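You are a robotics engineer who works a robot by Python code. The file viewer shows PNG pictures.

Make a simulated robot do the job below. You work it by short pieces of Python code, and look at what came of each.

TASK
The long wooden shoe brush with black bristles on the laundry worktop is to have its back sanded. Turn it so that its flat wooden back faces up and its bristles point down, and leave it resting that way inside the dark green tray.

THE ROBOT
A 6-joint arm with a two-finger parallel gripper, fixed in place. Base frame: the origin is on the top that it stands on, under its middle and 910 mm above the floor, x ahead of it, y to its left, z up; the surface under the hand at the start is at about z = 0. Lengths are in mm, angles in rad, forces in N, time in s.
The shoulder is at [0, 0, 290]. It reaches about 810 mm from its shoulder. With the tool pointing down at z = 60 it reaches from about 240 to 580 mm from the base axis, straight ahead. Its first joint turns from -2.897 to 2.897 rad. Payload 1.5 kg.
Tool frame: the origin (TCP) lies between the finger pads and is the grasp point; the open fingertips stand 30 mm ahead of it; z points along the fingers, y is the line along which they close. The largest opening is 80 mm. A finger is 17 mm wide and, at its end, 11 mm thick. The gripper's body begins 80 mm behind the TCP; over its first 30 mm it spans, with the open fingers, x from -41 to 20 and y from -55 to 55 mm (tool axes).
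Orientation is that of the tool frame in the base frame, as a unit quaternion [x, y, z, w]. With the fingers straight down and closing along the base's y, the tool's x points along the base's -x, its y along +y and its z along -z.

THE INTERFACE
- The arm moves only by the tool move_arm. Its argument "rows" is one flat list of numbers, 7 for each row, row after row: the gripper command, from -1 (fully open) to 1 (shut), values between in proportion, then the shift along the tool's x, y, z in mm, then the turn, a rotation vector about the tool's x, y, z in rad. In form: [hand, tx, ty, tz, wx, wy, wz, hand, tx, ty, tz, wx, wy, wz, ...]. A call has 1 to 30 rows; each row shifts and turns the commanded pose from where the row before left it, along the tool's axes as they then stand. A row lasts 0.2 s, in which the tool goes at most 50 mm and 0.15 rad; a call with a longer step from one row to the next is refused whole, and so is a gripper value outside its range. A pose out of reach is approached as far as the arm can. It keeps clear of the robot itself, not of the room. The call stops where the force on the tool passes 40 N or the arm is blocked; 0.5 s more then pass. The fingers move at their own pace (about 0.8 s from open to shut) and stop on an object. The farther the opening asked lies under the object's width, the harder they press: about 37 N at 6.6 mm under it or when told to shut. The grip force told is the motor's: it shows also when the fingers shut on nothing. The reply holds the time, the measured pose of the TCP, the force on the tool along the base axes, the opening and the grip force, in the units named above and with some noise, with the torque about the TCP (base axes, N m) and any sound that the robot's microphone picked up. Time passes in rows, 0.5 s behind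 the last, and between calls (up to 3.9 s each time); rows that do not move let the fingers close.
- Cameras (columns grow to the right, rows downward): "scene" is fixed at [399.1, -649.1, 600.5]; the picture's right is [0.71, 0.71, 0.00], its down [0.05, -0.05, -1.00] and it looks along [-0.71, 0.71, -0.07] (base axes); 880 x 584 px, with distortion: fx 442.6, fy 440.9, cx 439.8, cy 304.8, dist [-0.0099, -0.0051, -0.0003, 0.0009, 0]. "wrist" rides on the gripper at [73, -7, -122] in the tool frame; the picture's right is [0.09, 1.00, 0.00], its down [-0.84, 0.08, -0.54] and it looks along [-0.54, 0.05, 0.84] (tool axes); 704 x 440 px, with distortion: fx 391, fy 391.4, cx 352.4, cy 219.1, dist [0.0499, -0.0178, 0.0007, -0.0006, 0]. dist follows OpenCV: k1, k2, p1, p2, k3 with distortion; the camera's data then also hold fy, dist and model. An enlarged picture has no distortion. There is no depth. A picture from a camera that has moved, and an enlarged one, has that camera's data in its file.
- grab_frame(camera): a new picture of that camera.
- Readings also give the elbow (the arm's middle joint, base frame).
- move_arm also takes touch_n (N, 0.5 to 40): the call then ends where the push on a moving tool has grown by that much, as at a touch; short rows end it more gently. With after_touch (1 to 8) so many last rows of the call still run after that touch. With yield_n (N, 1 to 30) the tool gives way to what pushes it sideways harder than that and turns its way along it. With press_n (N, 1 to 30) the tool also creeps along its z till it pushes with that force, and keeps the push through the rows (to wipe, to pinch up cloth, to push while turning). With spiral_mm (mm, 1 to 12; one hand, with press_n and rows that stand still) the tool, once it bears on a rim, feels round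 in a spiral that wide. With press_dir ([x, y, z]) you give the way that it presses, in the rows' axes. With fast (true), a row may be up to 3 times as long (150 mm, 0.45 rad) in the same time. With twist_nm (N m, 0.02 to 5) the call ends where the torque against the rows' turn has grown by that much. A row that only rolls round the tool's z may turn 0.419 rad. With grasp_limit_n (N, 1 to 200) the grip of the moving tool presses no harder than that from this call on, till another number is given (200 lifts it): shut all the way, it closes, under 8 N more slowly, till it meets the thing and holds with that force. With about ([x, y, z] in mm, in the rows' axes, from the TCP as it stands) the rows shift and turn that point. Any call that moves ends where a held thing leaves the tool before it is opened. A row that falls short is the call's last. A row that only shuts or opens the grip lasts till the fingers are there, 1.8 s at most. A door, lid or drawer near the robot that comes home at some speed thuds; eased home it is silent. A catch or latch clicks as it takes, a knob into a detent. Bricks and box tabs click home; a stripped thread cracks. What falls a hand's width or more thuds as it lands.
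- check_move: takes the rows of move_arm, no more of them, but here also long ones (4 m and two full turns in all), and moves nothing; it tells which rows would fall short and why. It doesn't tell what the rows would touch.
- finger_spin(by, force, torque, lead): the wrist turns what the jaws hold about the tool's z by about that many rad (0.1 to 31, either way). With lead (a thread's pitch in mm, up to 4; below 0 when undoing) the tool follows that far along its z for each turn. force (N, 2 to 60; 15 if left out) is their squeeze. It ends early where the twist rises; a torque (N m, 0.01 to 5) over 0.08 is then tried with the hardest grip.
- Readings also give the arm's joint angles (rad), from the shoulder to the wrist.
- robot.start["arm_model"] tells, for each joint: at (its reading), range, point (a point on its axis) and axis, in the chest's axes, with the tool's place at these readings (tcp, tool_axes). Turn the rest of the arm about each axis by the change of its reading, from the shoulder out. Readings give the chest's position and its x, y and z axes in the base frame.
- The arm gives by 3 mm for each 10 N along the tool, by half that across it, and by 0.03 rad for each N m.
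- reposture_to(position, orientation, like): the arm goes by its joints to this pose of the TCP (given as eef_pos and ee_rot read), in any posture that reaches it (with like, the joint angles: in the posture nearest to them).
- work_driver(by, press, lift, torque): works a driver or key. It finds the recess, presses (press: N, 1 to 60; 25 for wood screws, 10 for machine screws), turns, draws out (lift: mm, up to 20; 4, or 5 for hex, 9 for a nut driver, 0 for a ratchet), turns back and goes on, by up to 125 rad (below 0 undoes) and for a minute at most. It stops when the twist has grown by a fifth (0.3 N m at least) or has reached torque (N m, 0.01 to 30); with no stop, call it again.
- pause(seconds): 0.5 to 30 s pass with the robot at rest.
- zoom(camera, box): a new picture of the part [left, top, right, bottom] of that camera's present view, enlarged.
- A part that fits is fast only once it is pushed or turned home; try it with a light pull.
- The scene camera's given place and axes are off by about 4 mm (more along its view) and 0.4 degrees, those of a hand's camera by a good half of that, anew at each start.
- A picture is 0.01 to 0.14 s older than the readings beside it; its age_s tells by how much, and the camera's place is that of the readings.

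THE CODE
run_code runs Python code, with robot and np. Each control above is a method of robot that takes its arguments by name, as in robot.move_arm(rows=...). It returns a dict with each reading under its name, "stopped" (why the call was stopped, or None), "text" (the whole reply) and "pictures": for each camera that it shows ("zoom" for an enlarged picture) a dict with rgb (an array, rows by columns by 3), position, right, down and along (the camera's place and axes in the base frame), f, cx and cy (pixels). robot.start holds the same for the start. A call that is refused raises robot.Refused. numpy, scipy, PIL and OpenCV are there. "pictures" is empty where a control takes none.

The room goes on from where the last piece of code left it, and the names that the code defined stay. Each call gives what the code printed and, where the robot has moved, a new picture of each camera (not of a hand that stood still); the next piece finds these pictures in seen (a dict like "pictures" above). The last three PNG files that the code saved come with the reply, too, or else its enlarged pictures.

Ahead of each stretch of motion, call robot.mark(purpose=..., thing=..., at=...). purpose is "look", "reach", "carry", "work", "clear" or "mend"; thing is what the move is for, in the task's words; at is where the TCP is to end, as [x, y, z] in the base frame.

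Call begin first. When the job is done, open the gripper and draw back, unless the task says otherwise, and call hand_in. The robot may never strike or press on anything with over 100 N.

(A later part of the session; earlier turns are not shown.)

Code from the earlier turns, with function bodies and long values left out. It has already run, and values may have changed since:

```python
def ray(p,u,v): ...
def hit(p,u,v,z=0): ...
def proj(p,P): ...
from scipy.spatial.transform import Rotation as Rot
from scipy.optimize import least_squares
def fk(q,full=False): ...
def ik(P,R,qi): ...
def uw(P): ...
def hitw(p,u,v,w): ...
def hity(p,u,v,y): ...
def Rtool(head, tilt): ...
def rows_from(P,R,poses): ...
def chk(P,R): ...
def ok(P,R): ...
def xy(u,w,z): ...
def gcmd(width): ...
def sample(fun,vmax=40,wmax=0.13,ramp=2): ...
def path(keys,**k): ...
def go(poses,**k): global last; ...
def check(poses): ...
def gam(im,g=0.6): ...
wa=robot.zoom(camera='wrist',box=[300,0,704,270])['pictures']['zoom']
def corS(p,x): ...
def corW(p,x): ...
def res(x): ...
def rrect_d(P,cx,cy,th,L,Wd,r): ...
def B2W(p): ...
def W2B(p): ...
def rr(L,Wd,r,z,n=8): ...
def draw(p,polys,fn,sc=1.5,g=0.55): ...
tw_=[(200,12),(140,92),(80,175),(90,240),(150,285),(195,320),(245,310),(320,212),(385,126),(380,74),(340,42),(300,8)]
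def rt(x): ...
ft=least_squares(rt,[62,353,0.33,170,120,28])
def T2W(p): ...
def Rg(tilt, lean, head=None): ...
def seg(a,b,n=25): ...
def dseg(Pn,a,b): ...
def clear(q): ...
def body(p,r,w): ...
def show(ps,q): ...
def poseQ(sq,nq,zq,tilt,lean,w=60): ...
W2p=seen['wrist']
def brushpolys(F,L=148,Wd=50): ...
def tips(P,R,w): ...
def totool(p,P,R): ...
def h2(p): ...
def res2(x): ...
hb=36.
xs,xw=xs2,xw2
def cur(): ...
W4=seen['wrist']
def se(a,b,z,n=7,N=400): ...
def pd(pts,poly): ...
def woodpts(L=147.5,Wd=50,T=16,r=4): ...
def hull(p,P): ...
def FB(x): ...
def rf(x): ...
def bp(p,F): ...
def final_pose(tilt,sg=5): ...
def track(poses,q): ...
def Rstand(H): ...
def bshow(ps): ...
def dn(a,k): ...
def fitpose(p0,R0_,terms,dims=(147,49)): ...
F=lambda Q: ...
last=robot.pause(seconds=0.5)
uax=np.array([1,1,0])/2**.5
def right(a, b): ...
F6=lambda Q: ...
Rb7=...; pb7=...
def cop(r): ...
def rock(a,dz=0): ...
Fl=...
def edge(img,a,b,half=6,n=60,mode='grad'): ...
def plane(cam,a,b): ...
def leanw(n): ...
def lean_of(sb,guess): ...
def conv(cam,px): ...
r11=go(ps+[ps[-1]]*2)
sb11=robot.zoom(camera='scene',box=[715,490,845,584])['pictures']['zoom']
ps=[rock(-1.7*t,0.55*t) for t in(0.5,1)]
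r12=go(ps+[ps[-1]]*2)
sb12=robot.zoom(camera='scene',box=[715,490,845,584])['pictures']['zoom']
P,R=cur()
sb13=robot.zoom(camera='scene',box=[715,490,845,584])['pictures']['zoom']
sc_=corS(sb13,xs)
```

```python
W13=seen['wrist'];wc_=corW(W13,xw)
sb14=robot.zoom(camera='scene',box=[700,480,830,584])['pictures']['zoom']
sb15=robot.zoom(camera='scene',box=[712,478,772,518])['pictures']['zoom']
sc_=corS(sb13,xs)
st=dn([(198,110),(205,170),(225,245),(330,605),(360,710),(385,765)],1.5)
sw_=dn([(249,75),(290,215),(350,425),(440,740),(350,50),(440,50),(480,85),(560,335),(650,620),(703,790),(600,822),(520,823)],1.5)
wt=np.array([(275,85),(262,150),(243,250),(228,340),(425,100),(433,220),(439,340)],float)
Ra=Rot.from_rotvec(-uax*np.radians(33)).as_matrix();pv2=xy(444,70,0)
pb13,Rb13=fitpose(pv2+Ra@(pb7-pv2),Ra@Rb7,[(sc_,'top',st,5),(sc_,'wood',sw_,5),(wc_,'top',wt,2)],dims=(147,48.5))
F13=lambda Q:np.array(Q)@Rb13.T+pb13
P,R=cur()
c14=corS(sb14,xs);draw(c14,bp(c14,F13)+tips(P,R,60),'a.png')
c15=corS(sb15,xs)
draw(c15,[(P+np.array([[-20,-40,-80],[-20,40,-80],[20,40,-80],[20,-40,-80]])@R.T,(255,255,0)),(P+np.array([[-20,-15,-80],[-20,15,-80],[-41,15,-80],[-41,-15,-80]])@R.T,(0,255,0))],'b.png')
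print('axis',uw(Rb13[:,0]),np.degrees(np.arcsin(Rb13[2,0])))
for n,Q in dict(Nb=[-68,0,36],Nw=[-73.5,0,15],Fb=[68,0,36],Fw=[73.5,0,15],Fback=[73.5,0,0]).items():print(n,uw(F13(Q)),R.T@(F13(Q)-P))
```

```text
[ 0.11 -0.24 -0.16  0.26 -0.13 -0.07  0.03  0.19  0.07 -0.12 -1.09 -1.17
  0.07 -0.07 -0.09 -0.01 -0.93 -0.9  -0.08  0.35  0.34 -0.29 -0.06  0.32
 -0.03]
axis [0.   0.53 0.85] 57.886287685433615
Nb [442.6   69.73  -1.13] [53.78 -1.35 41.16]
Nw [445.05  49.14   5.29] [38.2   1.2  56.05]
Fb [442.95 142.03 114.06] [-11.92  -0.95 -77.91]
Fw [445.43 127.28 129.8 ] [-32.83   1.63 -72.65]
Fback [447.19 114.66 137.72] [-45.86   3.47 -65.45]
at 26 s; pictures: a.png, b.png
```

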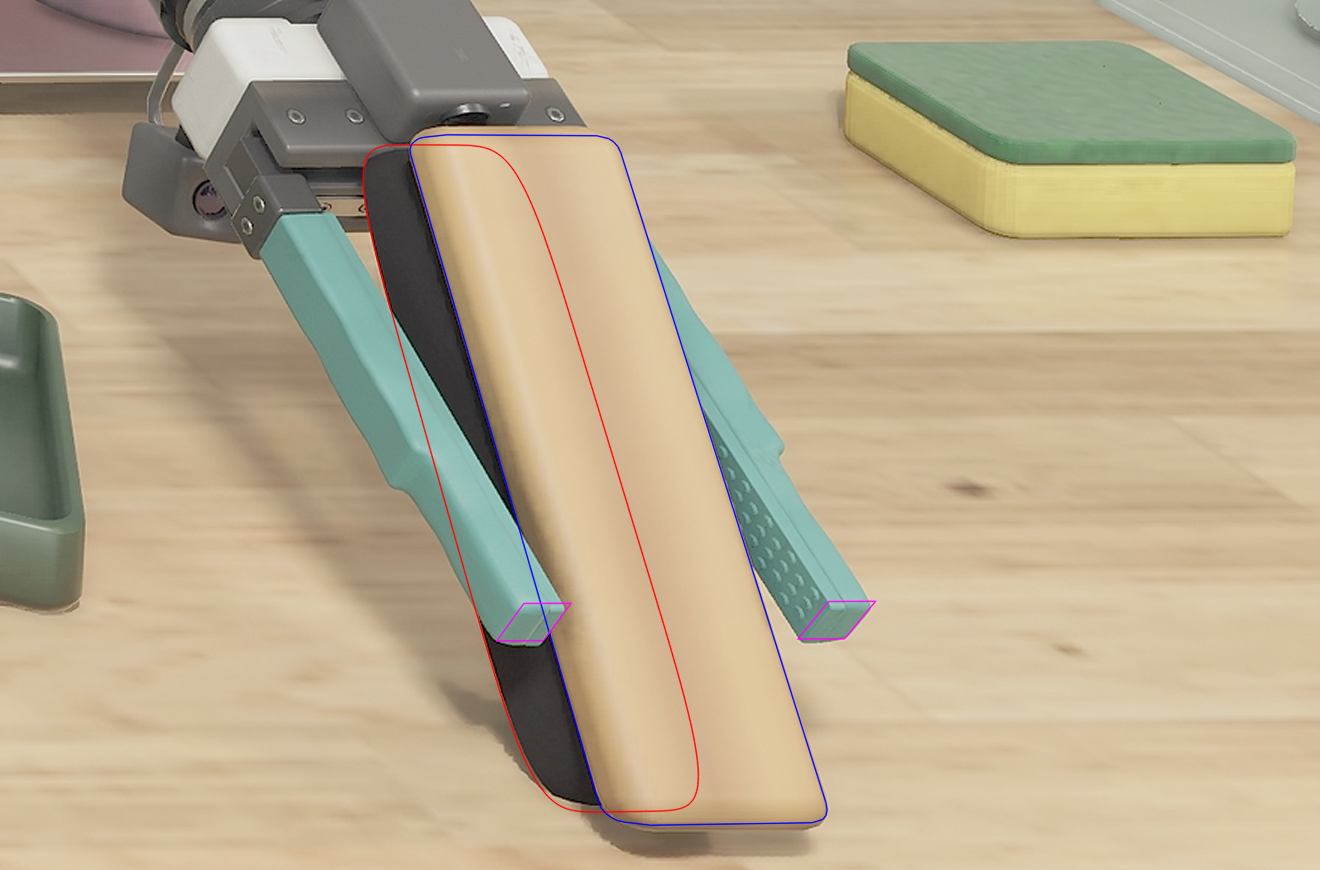

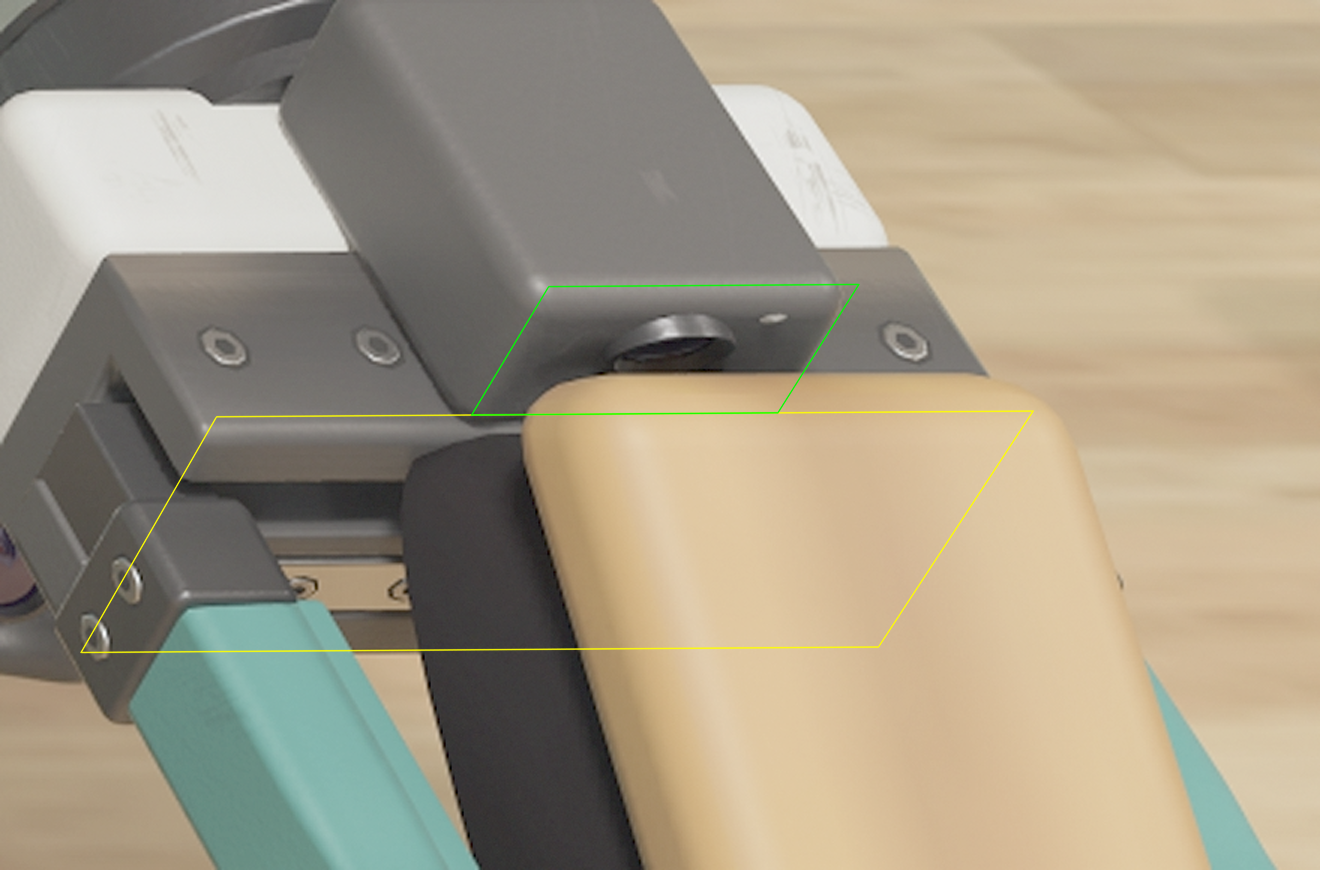

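```python
P,R=cur();P13,R13=P,R
fcT=np.array([-13,0,-80.]);Fc0=uw(P+R@fcT);footw=70.5
L0=np.hypot(Fc0[1]-footw,Fc0[2]);th0=np.degrees(np.arctan2(Fc0[2],Fc0[1]-footw));p0=np.degrees(np.arcsin(-R[2,2]));print(Fc0,L0,th0,p0)
def Rp(p): return Rot.from_rotvec(uax*np.radians(p-p0)).as_matrix()@R13
def palm(th,p,dl=0,w=60):
    c=xy(Fc0[0],footw+(L0+dl)*np.cos(np.radians(th)),(L0+dl)*np.sin(np.radians(th)));return (gcmd(w),c-Rp(p)@fcT,Rp(p))
ps=[palm(th0+(68-th0)*t,p0+(47-p0)*t,-0.8*t) for t in(0.08,0.25,0.5,0.75,0.92,1)]
psb=[palm(68,47+23*t,-0.8+2.2*max(0,(t-0.2)/0.8)) for t in np.linspace(0,1,9)[1:]]
show(ps+psb,np.array(last['joint angles']));t=check(ps+psb);print(t)
if 'every row' in t:
    robot.mark(purpose='mend',thing='shoe brush',at=[float(v) for v in psb[-1][1]])
    r14=go(ps)
    P,R=cur()
    def Fth(th):
        Ra=Rot.from_rotvec(uax*np.radians(th-57.9)).as_matrix();pv=xy(444,footw,0);return lambda Q:(F13(Q)-pv)@Ra.T+pv
    c14=corS(robot.zoom(camera='scene',box=[700,470,830,584])['pictures']['zoom'],xs);draw(c14,bp(c14,Fth(68))+tips(P,R,60),'a.png')
```

```text
[443.9  143.33 116.02] 136.98398613897402 57.882668260570746 28.994564677624957
[444.  79.  65.] [-1.34  1.28  1.04 -1.43  1.89  1.86] 0.0 el [252. 155. 348.] wr [444. 273. 179.] tipz 43 {'fore': 30}
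[444.  78.  64.] [-1.33  1.24  1.09 -1.37  1.82  1.9 ] 0.0 el [252. 151. 358.] wr [444. 266. 188.] tipz 40 {'fore': 34}
[444.  78.  62.] [-1.31  1.19  1.15 -1.28  1.71  1.94] 0.0 el [251. 144. 373.] wr [444. 255. 201.] tipz 37 {'fore': 41}
[444.  77.  60.] [-1.29  1.14  1.2  -1.2   1.61  1.97] 0.0 el [250. 137. 387.] wr [444. 243. 212.] tipz 34 {'fore': 50}
[444.  77.  59.] [-1.27  1.11  1.24 -1.15  1.54  1.98] 0.0 el [250. 132. 396.] wr [444. 234. 220.] tipz 32 {'fore': 57}
[444.  76.  59.] [-1.26  1.1   1.26 -1.13  1.51  1.99] 0.0 el [249. 129. 400.] wr [444. 230. 223.] tipz 31 {}
[444.  80.  57.] [-1.25  1.08  1.28 -1.08  1.46  1.99] 0.0 el [249. 126. 405.] wr [444. 225. 229.] tipz 28 {}
[444.  83.  55.] [-1.24  1.06  1.3  -1.02  1.41  1.99] 0.0 el [248. 122. 411.] wr [444. 220. 234.] tipz 26 {}
[444.  87.  53.] [-1.23  1.04  1.32 -0.97  1.36  1.99] 0.0 el [247. 119. 416.] wr [444. 214. 239.] tipz 24 {}
[444.  91.  52.] [-1.22  1.02  1.33 -0.92  1.31  1.98] 0.0 el [246. 116. 421.] wr [444. 209. 244.] tipz 22 {}
[444.  95.  51.] [-1.21  1.01  1.35 -0.87  1.26  1.97] 0.0 el [245. 112. 425.] wr [444. 203. 248.] tipz 20 {}
[444.  99.  50.] [-1.2   0.99  1.37 -0.81  1.21  1.96] 0.0 el [244. 108. 430.] wr [444. 197. 253.] tipz 19 {}
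[444. 103.  49.] [-1.19  0.97  1.39 -0.76  1.17  1.94] 0.0 el [243. 104. 434.] wr [444. 191. 257.] tipz 18 {}
[444. 107.  49.] [-1.18  0.96  1.4  -0.7   1.12  1.92] 0.0 el [243. 101. 438.] wr [444. 184. 260.] tipz 18 {}
every row is in reach
clock: 27.8
eef_pos: [261.0, 367.5, 58.8]
ee_rot: [0.358, 0.859, -0.142, 0.339]
contact_force: [-0.7, 0.1, 0.8]
ft_torque: [-0.01, -0.03, 0.01]
grip_width: 60.5
finger_force: 0.0
joint angles: [-1.264, 1.101, 0.0, 1.253, -1.129, 1.518, 1.983]
elbow: [86.1, 266.9, 397.7]
joints allow a turn about the tool's z of: [1.047, -4.887]
chest position: [0.0, 0.3, 290.8]
chest axes: [[1.0, 0.0, 0.0], [0.0, 1.0, 0.0], [0.0, 0.0, 1.0]]
at 28 s; pictures: scene, wrist, a.png
```

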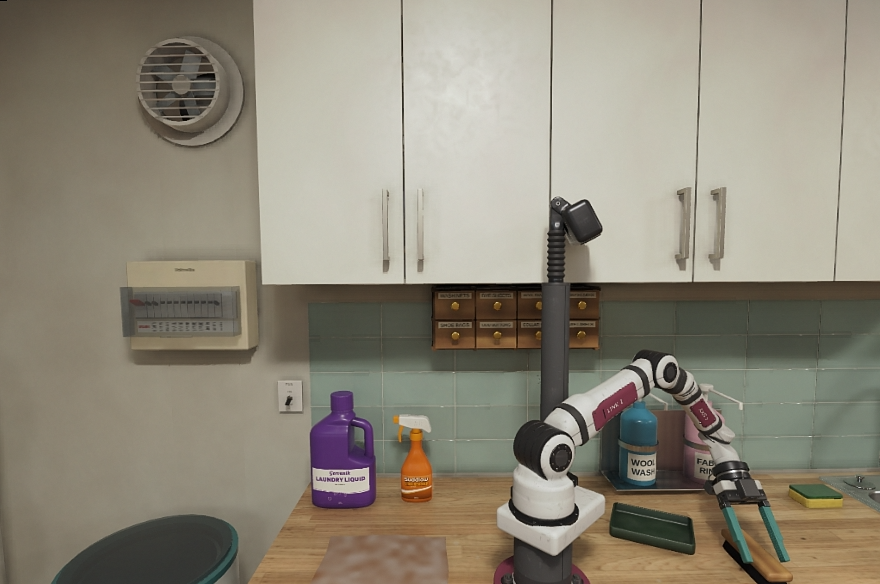

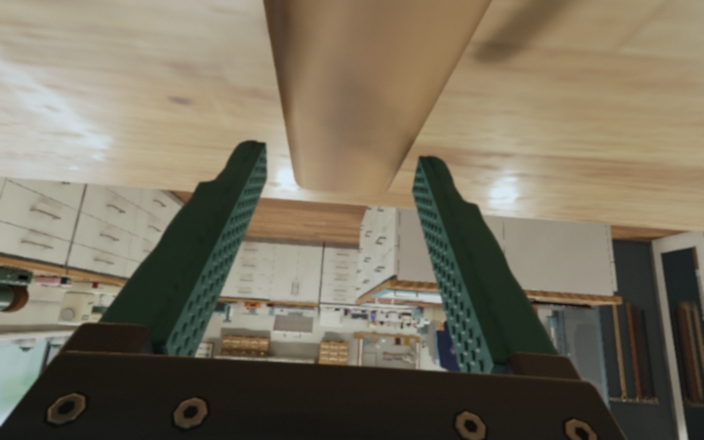

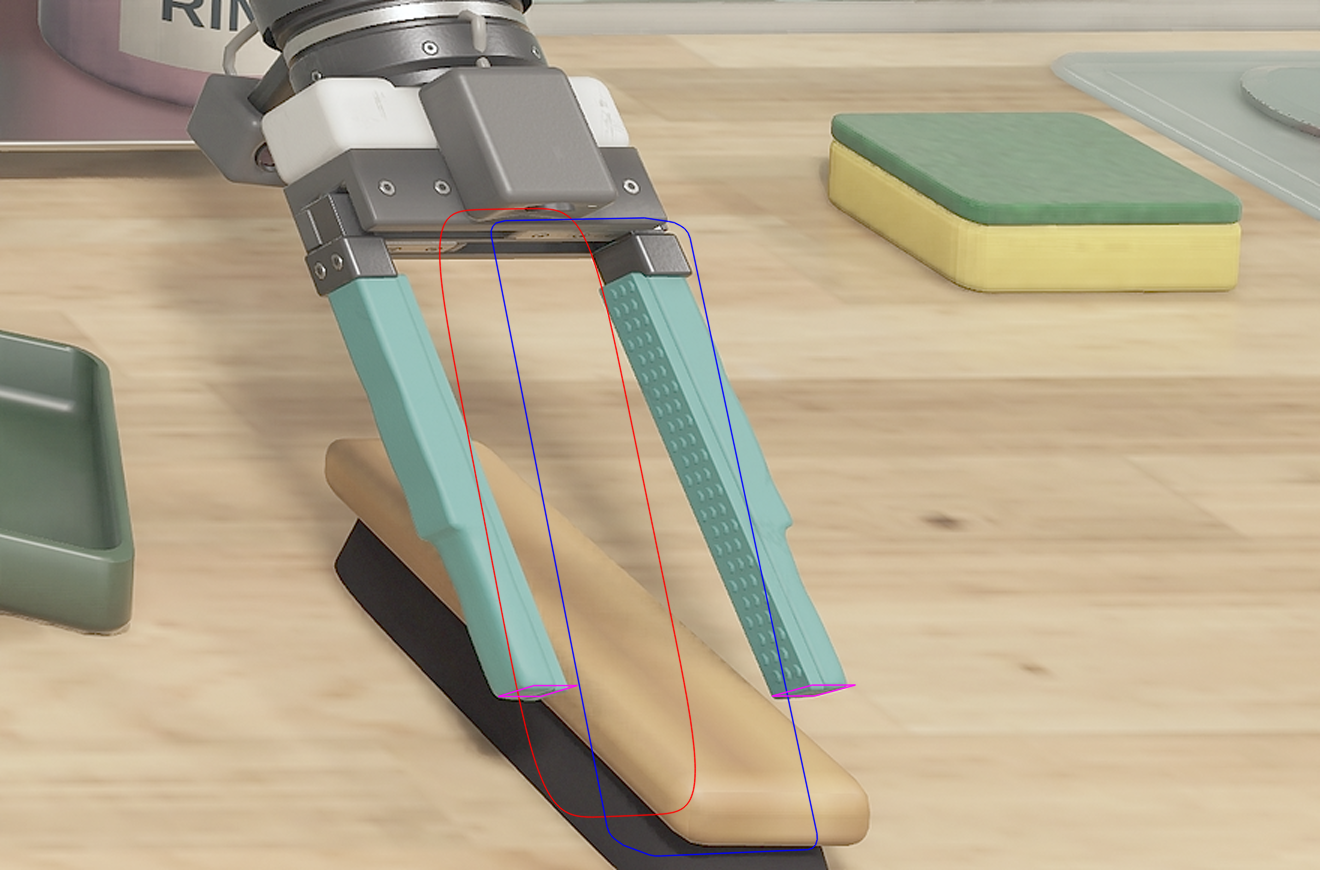

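```python
W14=seen['wrist'];wc_=corW(W14,xw)
st=dn([(336,570),(370,617),(450,700),(540,790),(610,862)],1.5)
sw_=dn([(325,465),(360,439),(490,452),(600,549),(740,670),(850,772),(869,815),(780,846),(720,846),(620,775),(380,540)],1.5)
ww=np.array([(266,15),(280,95),(292,165),(340,193),(400,165),(440,93),(482,15)],float)
e_=np.array([-1,1,0])/2**.5;Rf=np.stack([e_,np.cross([0,0,-1.],e_),[0,0,-1.]],1)
pb14,Rb14=fitpose(xy(444,85,36),Rf,[(c14,'top',st,5),(c14,'wood',sw_,4),(wc_,'wood',ww,2)],dims=(149,48))
WP=woodpts(149,48);TOP=se(72,24.5,hb,6)
F14=lambda Q:np.array(Q)@Rb14.T+pb14
draw(c14,bp(c14,F14),'a.png');draw(wc_,[(F14(WP[WP[:,0]<0]),(0,0,255))],'b.png',sc=1.5)
print(uw(pb14),np.degrees(np.arctan2(Rb14[1,0],Rb14[0,0])),Rb14[:,2])
# tray again, with the refined cameras
zt=robot.zoom(camera='scene',box=[590,460,730,570])['pictures']['zoom'];Zc=corS(zt,xs);wac=corW(wa,xw);w2c=corW(W2p,xw);w4c=corW(W4,xw)
def traypts(L,Wd,Ht,r=8,e=1.5):
    o=[]
    for a in np.linspace(0,np.pi/2,4):
        d=e*(1-np.cos(a));o+=[rr(L-2*d,Wd-2*d,r-d,e-e*np.sin(a)),rr(L-2*d,Wd-2*d,r-d,Ht-e+e*np.sin(a))]
    return np.vstack(o)
sil_s=np.array([(250,228),(400,259),(560,292),(612,350),(619,410),(622,465),(190,260),(180,315),(174,370),(250,416),(400,452),(550,489)],float)
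sil_w=np.array(tw_,float)
def rt(x):
    Q=Rot.from_rotvec([0,0,x[2]]).apply(traypts(*x[3:6]))+[x[0],x[1],0]
    return np.r_[pd(sil_s,proj(Zc,Q)[hull(Zc,Q)])/1.5,pd(sil_w,proj(wac,Q)[hull(wac,Q)])/2]
ft=least_squares(rt,ft.x,x_scale=[1,1,.01,1,1,1]);print(ft.x,np.degrees(ft.x[2]),ft.fun)
tc=ft.x[:2];tth=ft.x[2]
draw(Zc,[(T2W(rr(ft.x[3],ft.x[4],8,ft.x[5])),(255,0,0)),(T2W(rr(ft.x[3],ft.x[4],8,0)),(255,0,0))],'c.png')
```

```text
[ 0.33 -0.09 -0.25 -0.18 -0.49  0.3  -0.94 -0.79 -0.74 -0.99 -0.32  0.94
 -0.13 -0.72  0.22  0.56  0.37  0.59  0.65 -0.9   0.58  0.47  0.93]
[446.53  93.79  35.35] 133.70314831488406 [-0.03 -0.04 -1.  ]
[ 55.6  366.1    0.33 169.73 120.4   23.01] 18.830756572391536 [ 0.3  -0.03 -0.43 -1.11 -0.19  0.54 -0.15  0.06 -0.32 -0.78 -0.42 -0.72
  0.52  0.29  0.97  0.26  0.67  0.48 -0.06 -0.06  0.26 -0.03  0.49  0.24]
at 28 s; pictures: a.png, b.png, c.png
```

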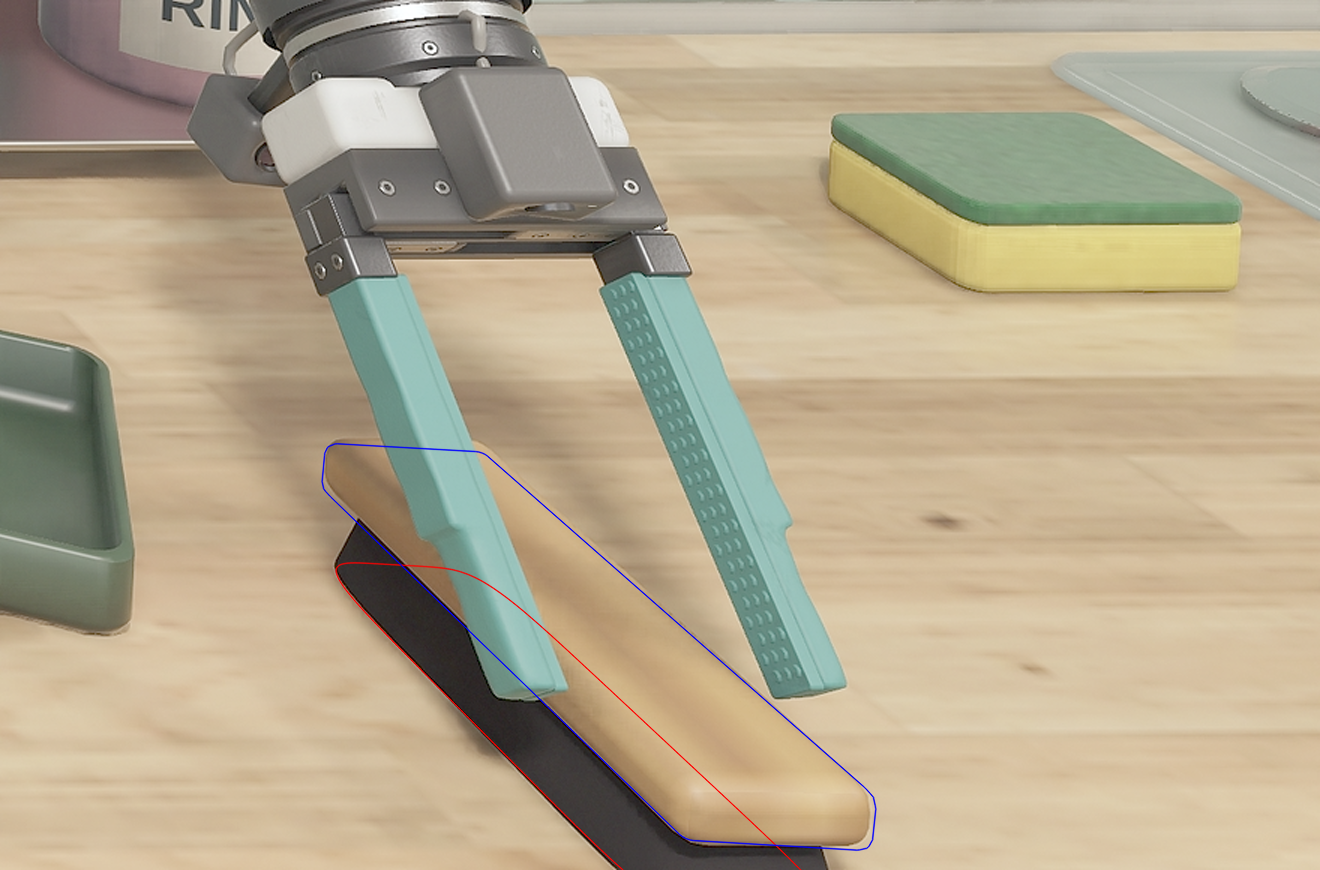

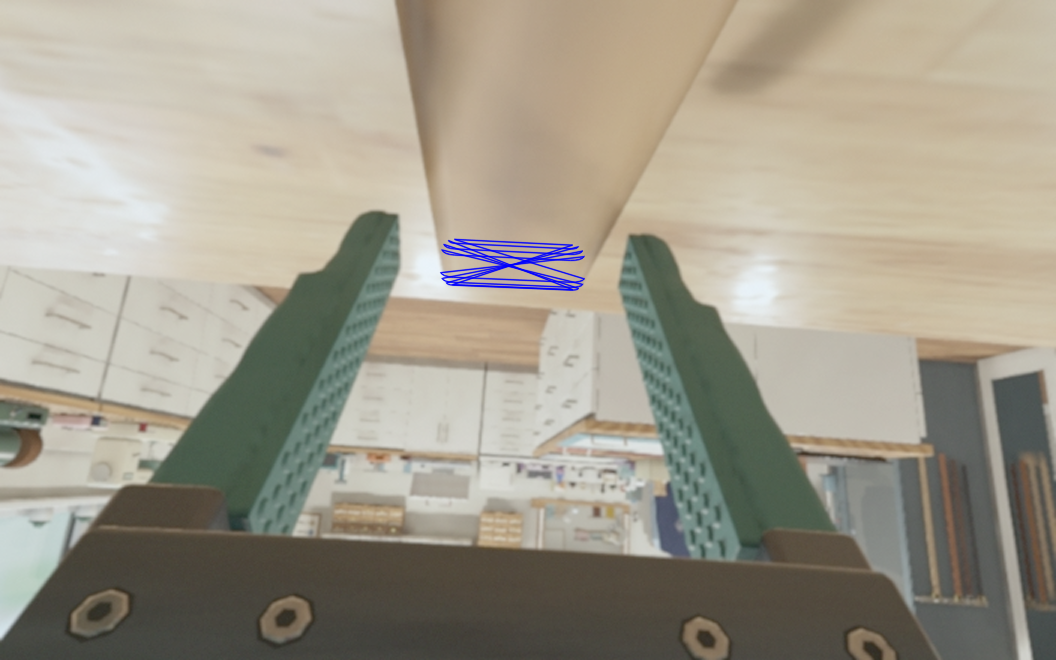

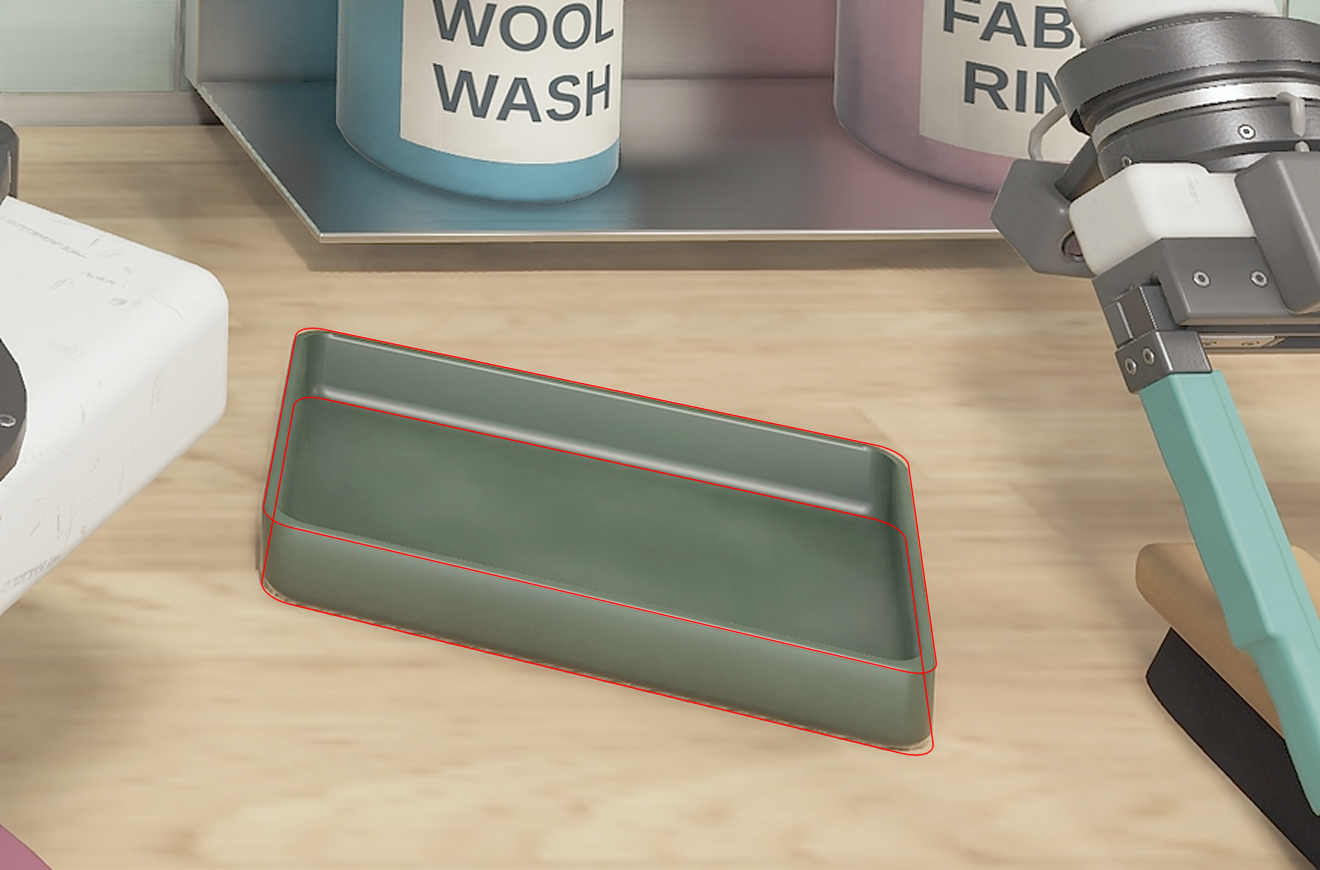

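```python
P,R=cur()
Rg2=Rtool(-45.7,-14);G2=xy(445.6,93.8,28.5);PG2=G2-12*Rg2[:,2]
ps=path([(gcmd(66),P,R),(gcmd(66),PG2,Rg2)],vmax=30)
q=show(ps,np.array(last['joint angles']))
Rf2=Rtool(np.degrees(tth),-14);PF2=T2W([0,0,28.5+3])-12*Rf2[:,2]
up=np.array([0,0,1.])
show([(1,PF2+33*up,Rf2),(1,PF2,Rf2)],q)
t=check(ps+[(1,PG2+36*up,Rg2),(1,PF2+33*up,Rf2),(1,PF2,Rf2)]);print(t)
if 'every row' in t:
    robot.mark(purpose='reach',thing='shoe brush',at=[float(v) for v in PG2])
    r15=go(ps+[ps[-1],(1,PG2,Rg2)],grasp_limit_n=30)
    P,R=cur()
    c15=corS(robot.zoom(camera='scene',box=[700,490,830,584])['pictures']['zoom'],xs);draw(c15,bp(c15,F14)+tips(P,R,last['grip_width']),'a.png')
```

```text
[444.  77.  58.] [-1.25  1.08  1.28 -1.09  1.47  1.99] 0.0 el [249. 125. 405.] wr [445. 223. 229.] tipz 30 {}
[444.  78.  56.] [-1.23  1.04  1.32 -1.    1.38  1.99] 0.0 el [248. 117. 416.] wr [445. 210. 239.] tipz 27 {}
[445.  80.  54.] [-1.19  0.98  1.38 -0.88  1.24  1.97] 0.0 el [245. 104. 431.] wr [445. 188. 251.] tipz 24 {}
[445.  82.  52.] [-1.14  0.94  1.44 -0.74  1.11  1.92] 0.0 el [244.  90. 443.] wr [445. 165. 261.] tipz 21 {}
[445.  83.  49.] [-1.09  0.9   1.49 -0.59  1.    1.84] 0.0 el [243.  76. 452.] wr [445. 140. 267.] tipz 18 {}
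[445.  85.  47.] [-1.04  0.88  1.53 -0.42  0.9   1.72] 0.0 el [242.  62. 458.] wr [445. 114. 270.] tipz 16 {}
[445.  87.  45.] [-0.98  0.87  1.56 -0.22  0.83  1.56] 0.0 el [243.  48. 462.] wr [445.  88. 270.] tipz 15 {}
[445.  89.  42.] [-0.92  0.86  1.59 -0.02  0.79  1.37] 0.0 el [245.  34. 462.] wr [445.  62. 266.] tipz 12 {}
[446.  90.  41.] [-0.89  0.87  1.6   0.12  0.79  1.22] 0.0 el [247.  25. 461.] wr [445.  45. 261.] tipz 10 {}
[446.  91.  40.] [-0.87  0.87  1.6   0.18  0.79  1.15] 0.0 el [248.  20. 460.] wr [445.  36. 258.] tipz 9 {}
[301. 218.  76.] [-1.29  0.68  1.84  0.04  0.92  0.5 ] 0.0 el [185. 103. 504.] wr [350. 194. 294.] tipz 45 {'wrist': 52, 'hand': 51}
[301. 218.  43.] [-1.29  0.77  1.83  0.09  0.83  0.5 ] 0.0 el [201. 111. 486.] wr [350. 194. 261.] tipz 12 {'wrist': 50, 'hand': 54}
every row is in reach
clock: 31.6
eef_pos: [250.1, 380.9, 41.3]
ee_rot: [0.384, 0.915, 0.049, -0.113]
contact_force: [-0.3, -0.2, 0.7]
mean force: [0.3, -0.06, -0.02]
ft_torque: [-0.03, -0.02, -0.03]
grip_width: 47.4
finger_force: 28.8
joint angles: [-0.867, 0.874, 0.0, 1.597, 0.188, 0.796, 1.143]
elbow: [160.5, 189.8, 460.3]
joints allow a turn about the tool's z of: [1.745, -4.014]
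chest position: [0.0, 0.3, 290.8]
chest axes: [[1.0, 0.0, 0.0], [0.0, 1.0, 0.0], [0.0, 0.0, 1.0]]
at 32 s; pictures: scene, wrist, a.png
```

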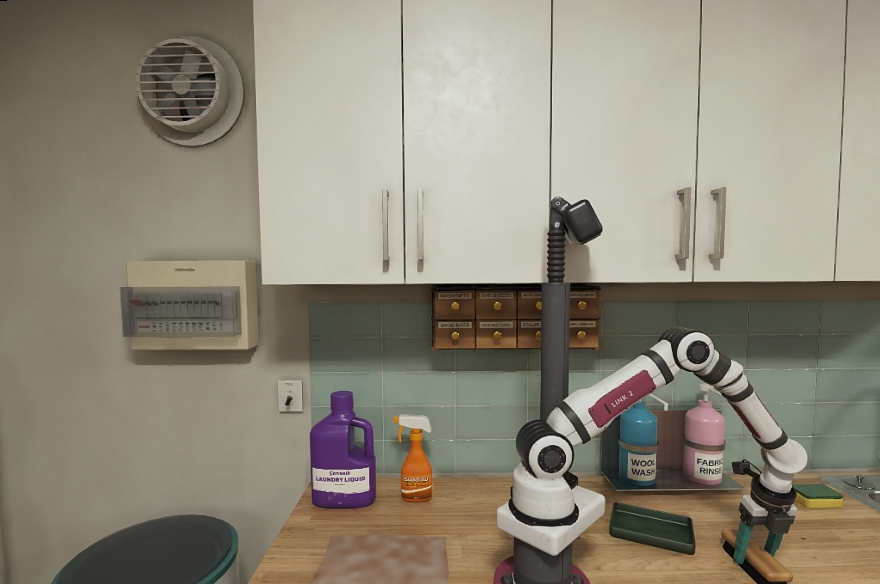

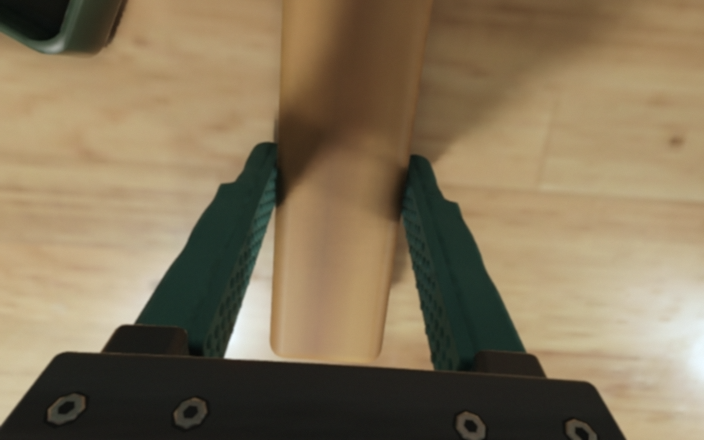

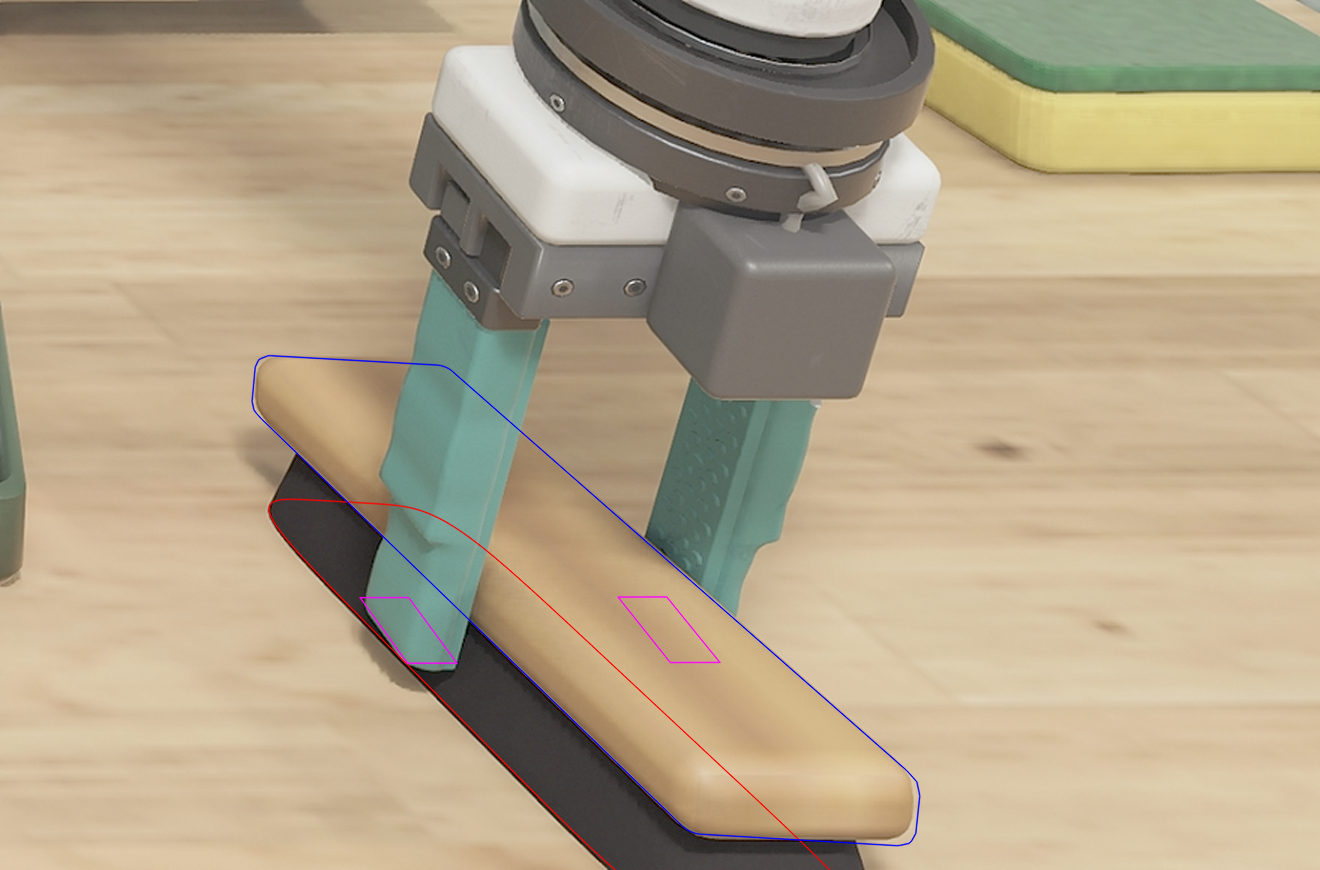

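```python
P,R=cur()
ex=np.cross(R[:,1],[0,0,-1.]);ex/=np.linalg.norm(ex);ex*=np.sign(ex@e_)
Rb=np.stack([ex,np.cross([0,0,-1.],ex),[0,0,-1.]],1);pb=xy(uw(P)[0],93.8,36)
pbT=R.T@(pb-P);RbT=R.T@Rb;print(pbT)
yaw=tth-np.arctan2(-ex[1],-ex[0]);Rz=lambda f:Rot.from_rotvec([0,0,yaw*f]).as_matrix()@R
Rf2=Rz(1);PF2=T2W([0,0,36+3])-Rf2@pbT
ps=path([(1,P,R),(1,P+(PF2-P)*0.1+36*up,Rz(0.1)),(1,P+(PF2-P)*0.55+44*up,Rz(0.6)),(1,PF2+30*up,Rf2)],vmax=32,ramp=2)
show(ps,np.array(last['joint angles']));bshow(ps);t=check(ps);print(t)
if 'every row' in t:
    robot.mark(purpose='carry',thing='shoe brush',at=[float(v) for v in PF2])
    r16=go(ps)
    P,R=cur();Fh=lambda Q:P+(pbT+np.array(Q)@RbT.T)@R.T
    trp=[(T2W(rr(ft.x[3],ft.x[4],8,22)),(255,255,0))]
    c16=corS(robot.zoom(camera='scene',box=[595,475,715,565])['pictures']['zoom'],xs);draw(c16,bp(c16,Fh)+tips(P,R,last['grip_width'])+trp,'a.png')
    w16=corW(robot.grab_frame(camera='wrist')['pictures']['wrist'],xw);draw(w16,[(Fh(rr(149,48,4,3)),(0,0,255))]+trp,'b.png',sc=2,g=0.7)
```

```text
[ 0.51 -0.03  5.26]
[443.  94.  50.] [-0.87  0.85  1.61  0.17  0.82  1.13] 0.0 el [244.  22. 466.] wr [443.  39. 268.] tipz 19 {}
[438. 100.  68.] [-0.89  0.8   1.63  0.15  0.86  1.11] 0.0 el [235.  24. 478.] wr [440.  45. 286.] tipz 37 {}
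[424. 112.  80.] [-0.92  0.76  1.66  0.13  0.89  1.03] 0.0 el [226.  30. 488.] wr [432.  57. 298.] tipz 49 {}
[410. 124.  83.] [-0.95  0.74  1.69  0.11  0.91  0.95] 0.0 el [221.  37. 492.] wr [425.  71. 301.] tipz 52 {}
[396. 135.  85.] [-0.98  0.72  1.71  0.1   0.92  0.87] 0.0 el [216.  44. 496.] wr [417.  84. 303.] tipz 54 {}
[383. 147.  86.] [-1.02  0.71  1.73  0.09  0.93  0.79] 0.0 el [212.  51. 499.] wr [410.  99. 304.] tipz 55 {}
[369. 159.  87.] [-1.06  0.7   1.75  0.08  0.94  0.72] 0.0 el [207.  59. 501.] wr [401. 115. 305.] tipz 55 {}
[353. 173.  86.] [-1.11  0.69  1.78  0.06  0.94  0.66] 0.0 el [202.  68. 503.] wr [391. 132. 304.] tipz 55 {}
[336. 187.  83.] [-1.17  0.68  1.8   0.06  0.93  0.6 ] 0.0 el [197.  79. 504.] wr [378. 151. 302.] tipz 52 {}
[318. 203.  79.] [-1.23  0.68  1.82  0.06  0.92  0.55] 0.0 el [192.  91. 504.] wr [364. 172. 297.] tipz 48 {}
[306. 213.  76.] [-1.27  0.68  1.84  0.05  0.91  0.51] 0.0 el [188.  99. 504.] wr [354. 187. 294.] tipz 45 {'wrist': 59, 'hand': 58}
[300. 219.  74.] [-1.29  0.68  1.84  0.05  0.91  0.5 ] 0.0 el [186. 103. 503.] wr [349. 194. 292.] tipz 43 {'wrist': 52, 'hand': 52}
   brush minz 9.0 tray 44.4 shelf 202.2
   brush minz 26.8 tray 34.8 shelf 196.1
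   brush minz 38.8 tray 20.1 shelf 182.9
   brush minz 42.1 tray 20.1 shelf 170.5
   brush minz 44.1 tray 22.1 shelf 159.5
   brush minz 45.2 tray 23.7 shelf 149.4
   brush minz 45.6 tray 23.7 shelf 139.6
   brush minz 45.0 tray 23.0 shelf 129.7
   brush minz 42.4 tray 20.6 shelf 119.2
   brush minz 38.3 tray 16.8 shelf 108.9
   brush minz 34.9 tray 13.1 shelf 105.0
   brush minz 33.0 tray 15.7 shelf 104.3
every row is in reach
clock: 34.4
eef_pos: [57.8, 368.1, 71.7]
ee_rot: [-0.164, 0.979, -0.02, -0.121]
contact_force: [0.9, 0.6, -0.9]
ft_torque: [-0.01, -0.01, -0.01]
grip_width: 47.3
finger_force: 28.6
joint angles: [-1.292, 0.691, 0.0, 1.834, 0.052, 0.909, 0.496]
elbow: [56.8, 208.3, 499.3]
joints allow a turn about the tool's z of: [2.443, -3.491]
chest position: [0.0, 0.3, 290.8]
chest axes: [[1.0, 0.0, 0.0], [0.0, 1.0, 0.0], [0.0, 0.0, 1.0]]
at 34 s; pictures: scene, wrist, a.png, b.png
```

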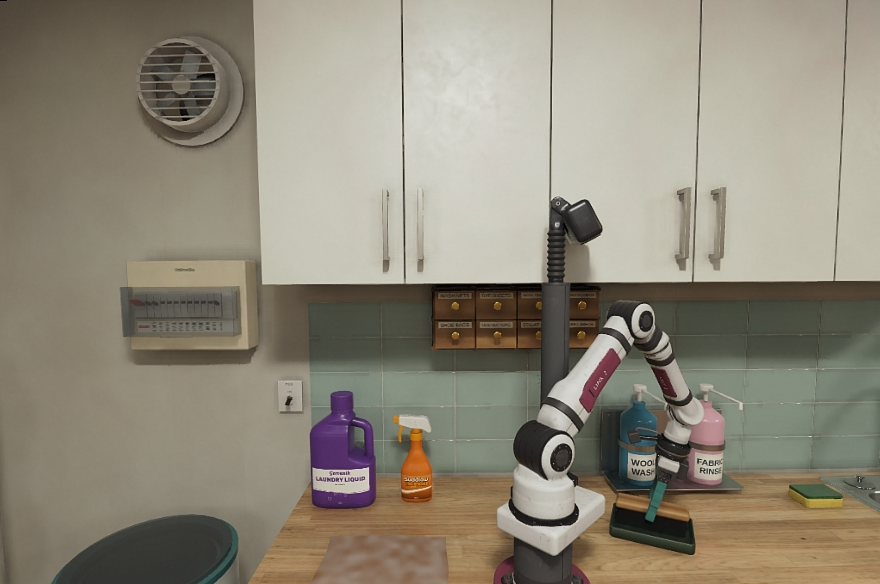

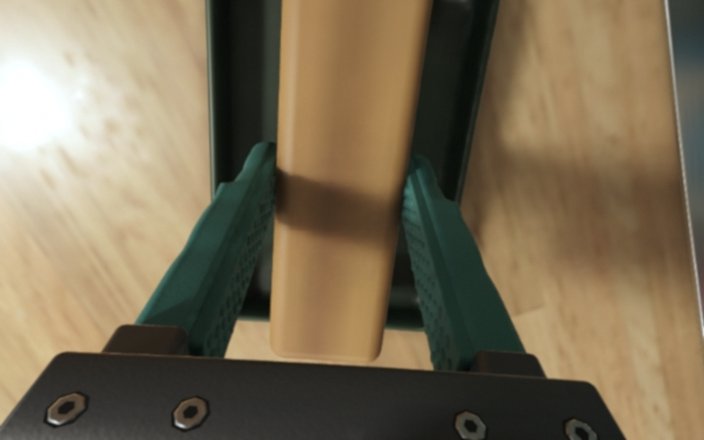

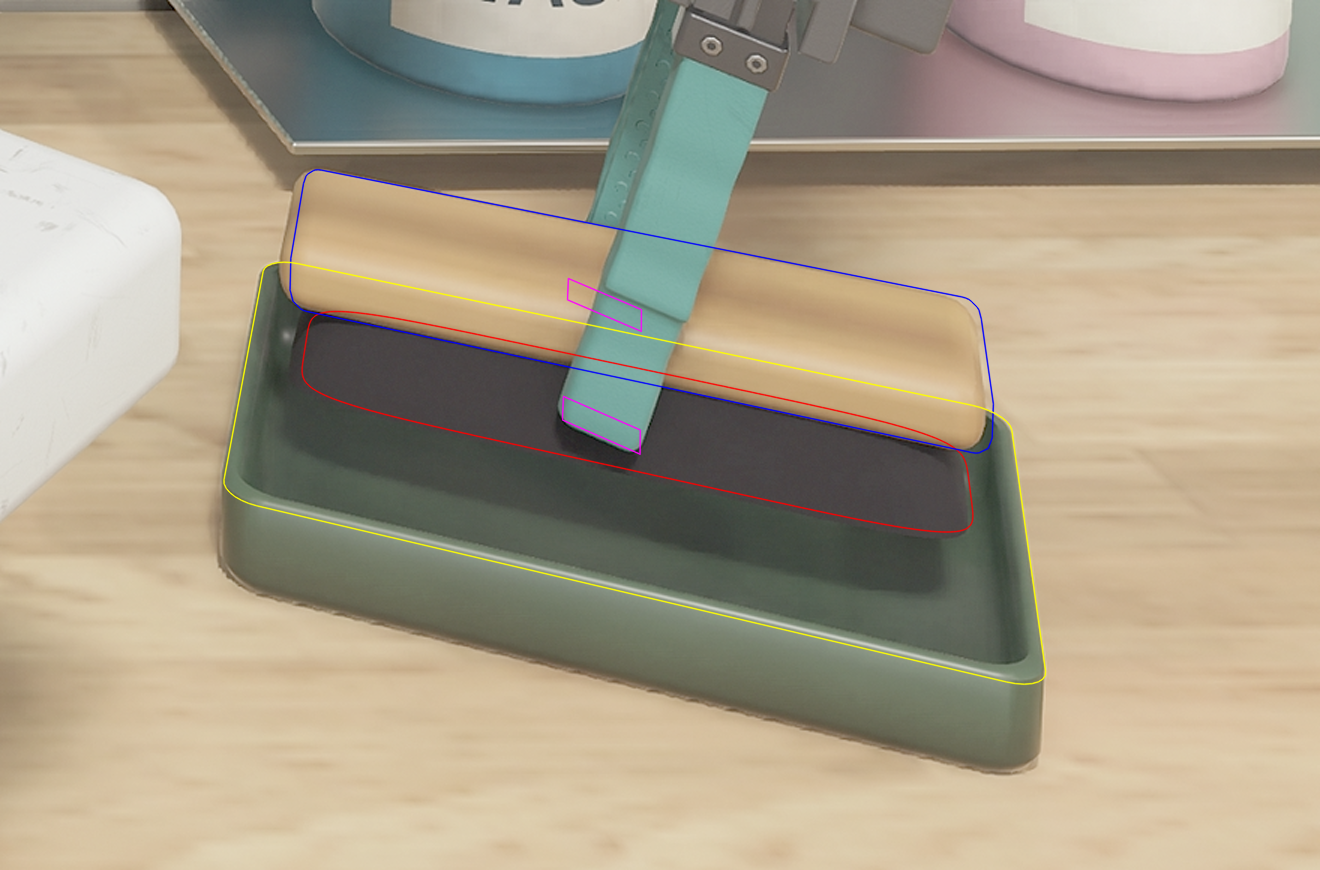

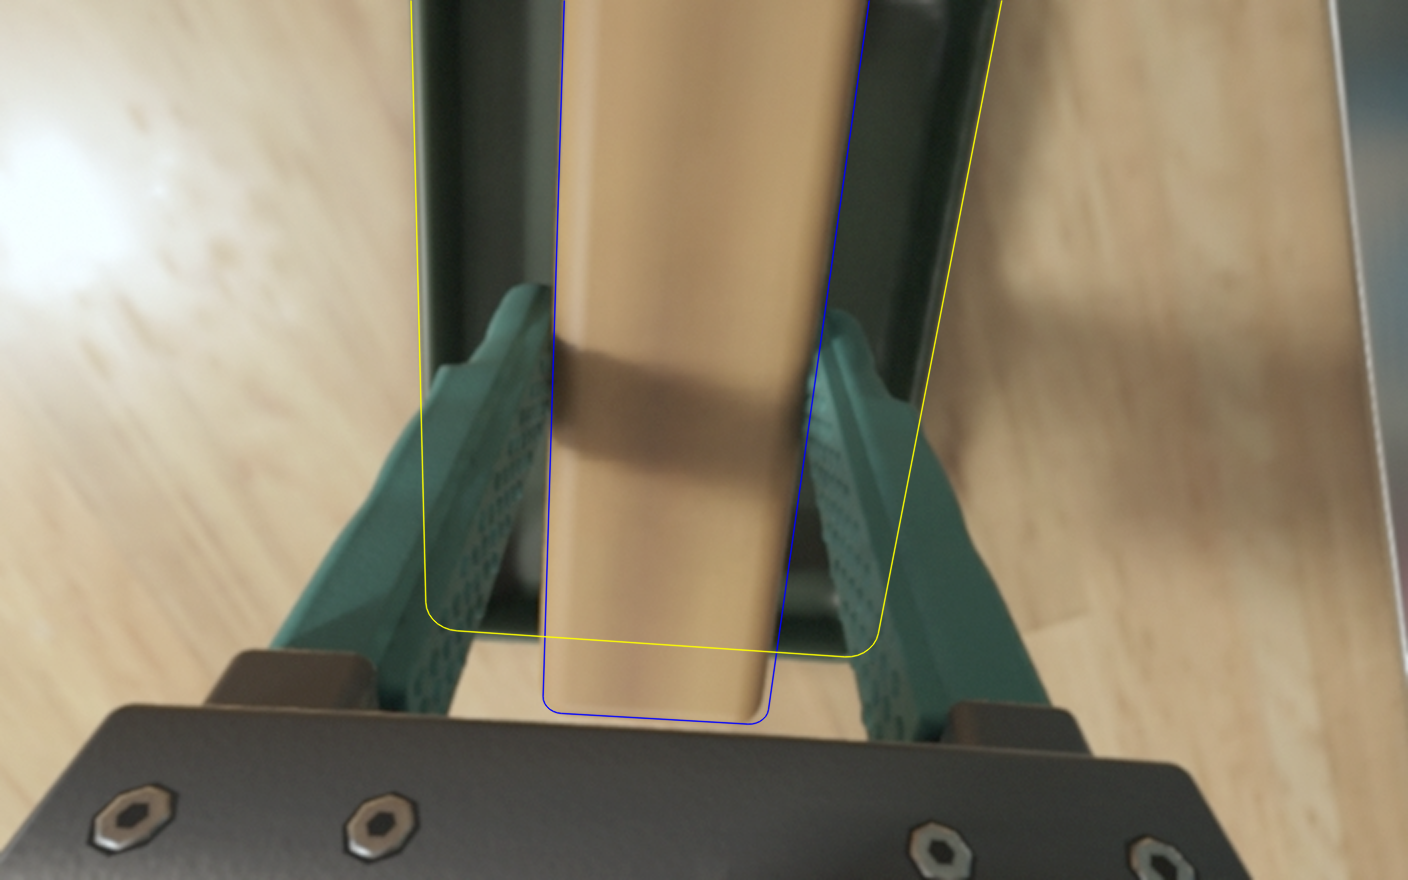

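```python
P,R=cur()
tgt=T2W([2,0,36+3])-R@pbT;print(tgt,P)
zs=list(np.linspace(P[2],tgt[2]+4,6)[1:])+[tgt[2]+2,tgt[2],tgt[2]-1.5,tgt[2]-3]
ps=[(1,np.r_[P[:2]+(tgt-P)[:2]*min(1,(i+1)/2),zz],R) for i,zz in enumerate(zs)]
robot.mark(purpose='carry',thing='shoe brush',at=[float(v) for v in tgt])
r17=go(ps,touch_n=3)
P,R=cur()
c17=corS(robot.zoom(camera='scene',box=[595,475,715,565])['pictures']['zoom'],xs);draw(c17,bp(c17,Fh)+trp,'a.png')
```

```text
[ 59.16 367.35  43.98] [ 57.83 367.96  72.27]
clock: 36.6
eef_pos: [60.0, 365.9, 44.0]
ee_rot: [-0.163, 0.979, -0.019, -0.122]
contact_force: [0.2, -0.1, 1.1]
ft_torque: [-0.01, 0.0, 0.0]
grip_width: 47.3
finger_force: 29.1
joint angles: [-1.286, 0.759, 0.0, 1.836, 0.098, 0.829, 0.483]
elbow: [64.1, 219.3, 484.3]
joints allow a turn about the tool's z of: [2.443, -3.491]
chest position: [0.0, 0.3, 290.8]
chest axes: [[1.0, 0.0, 0.0], [0.0, 1.0, 0.0], [0.0, 0.0, 1.0]]
stopped in row 9: the force on the tool changed by as much as was asked; the commanded pose now lies on the row's line, as far along as the tool got
at 37 s; pictures: scene, wrist, a.png
```

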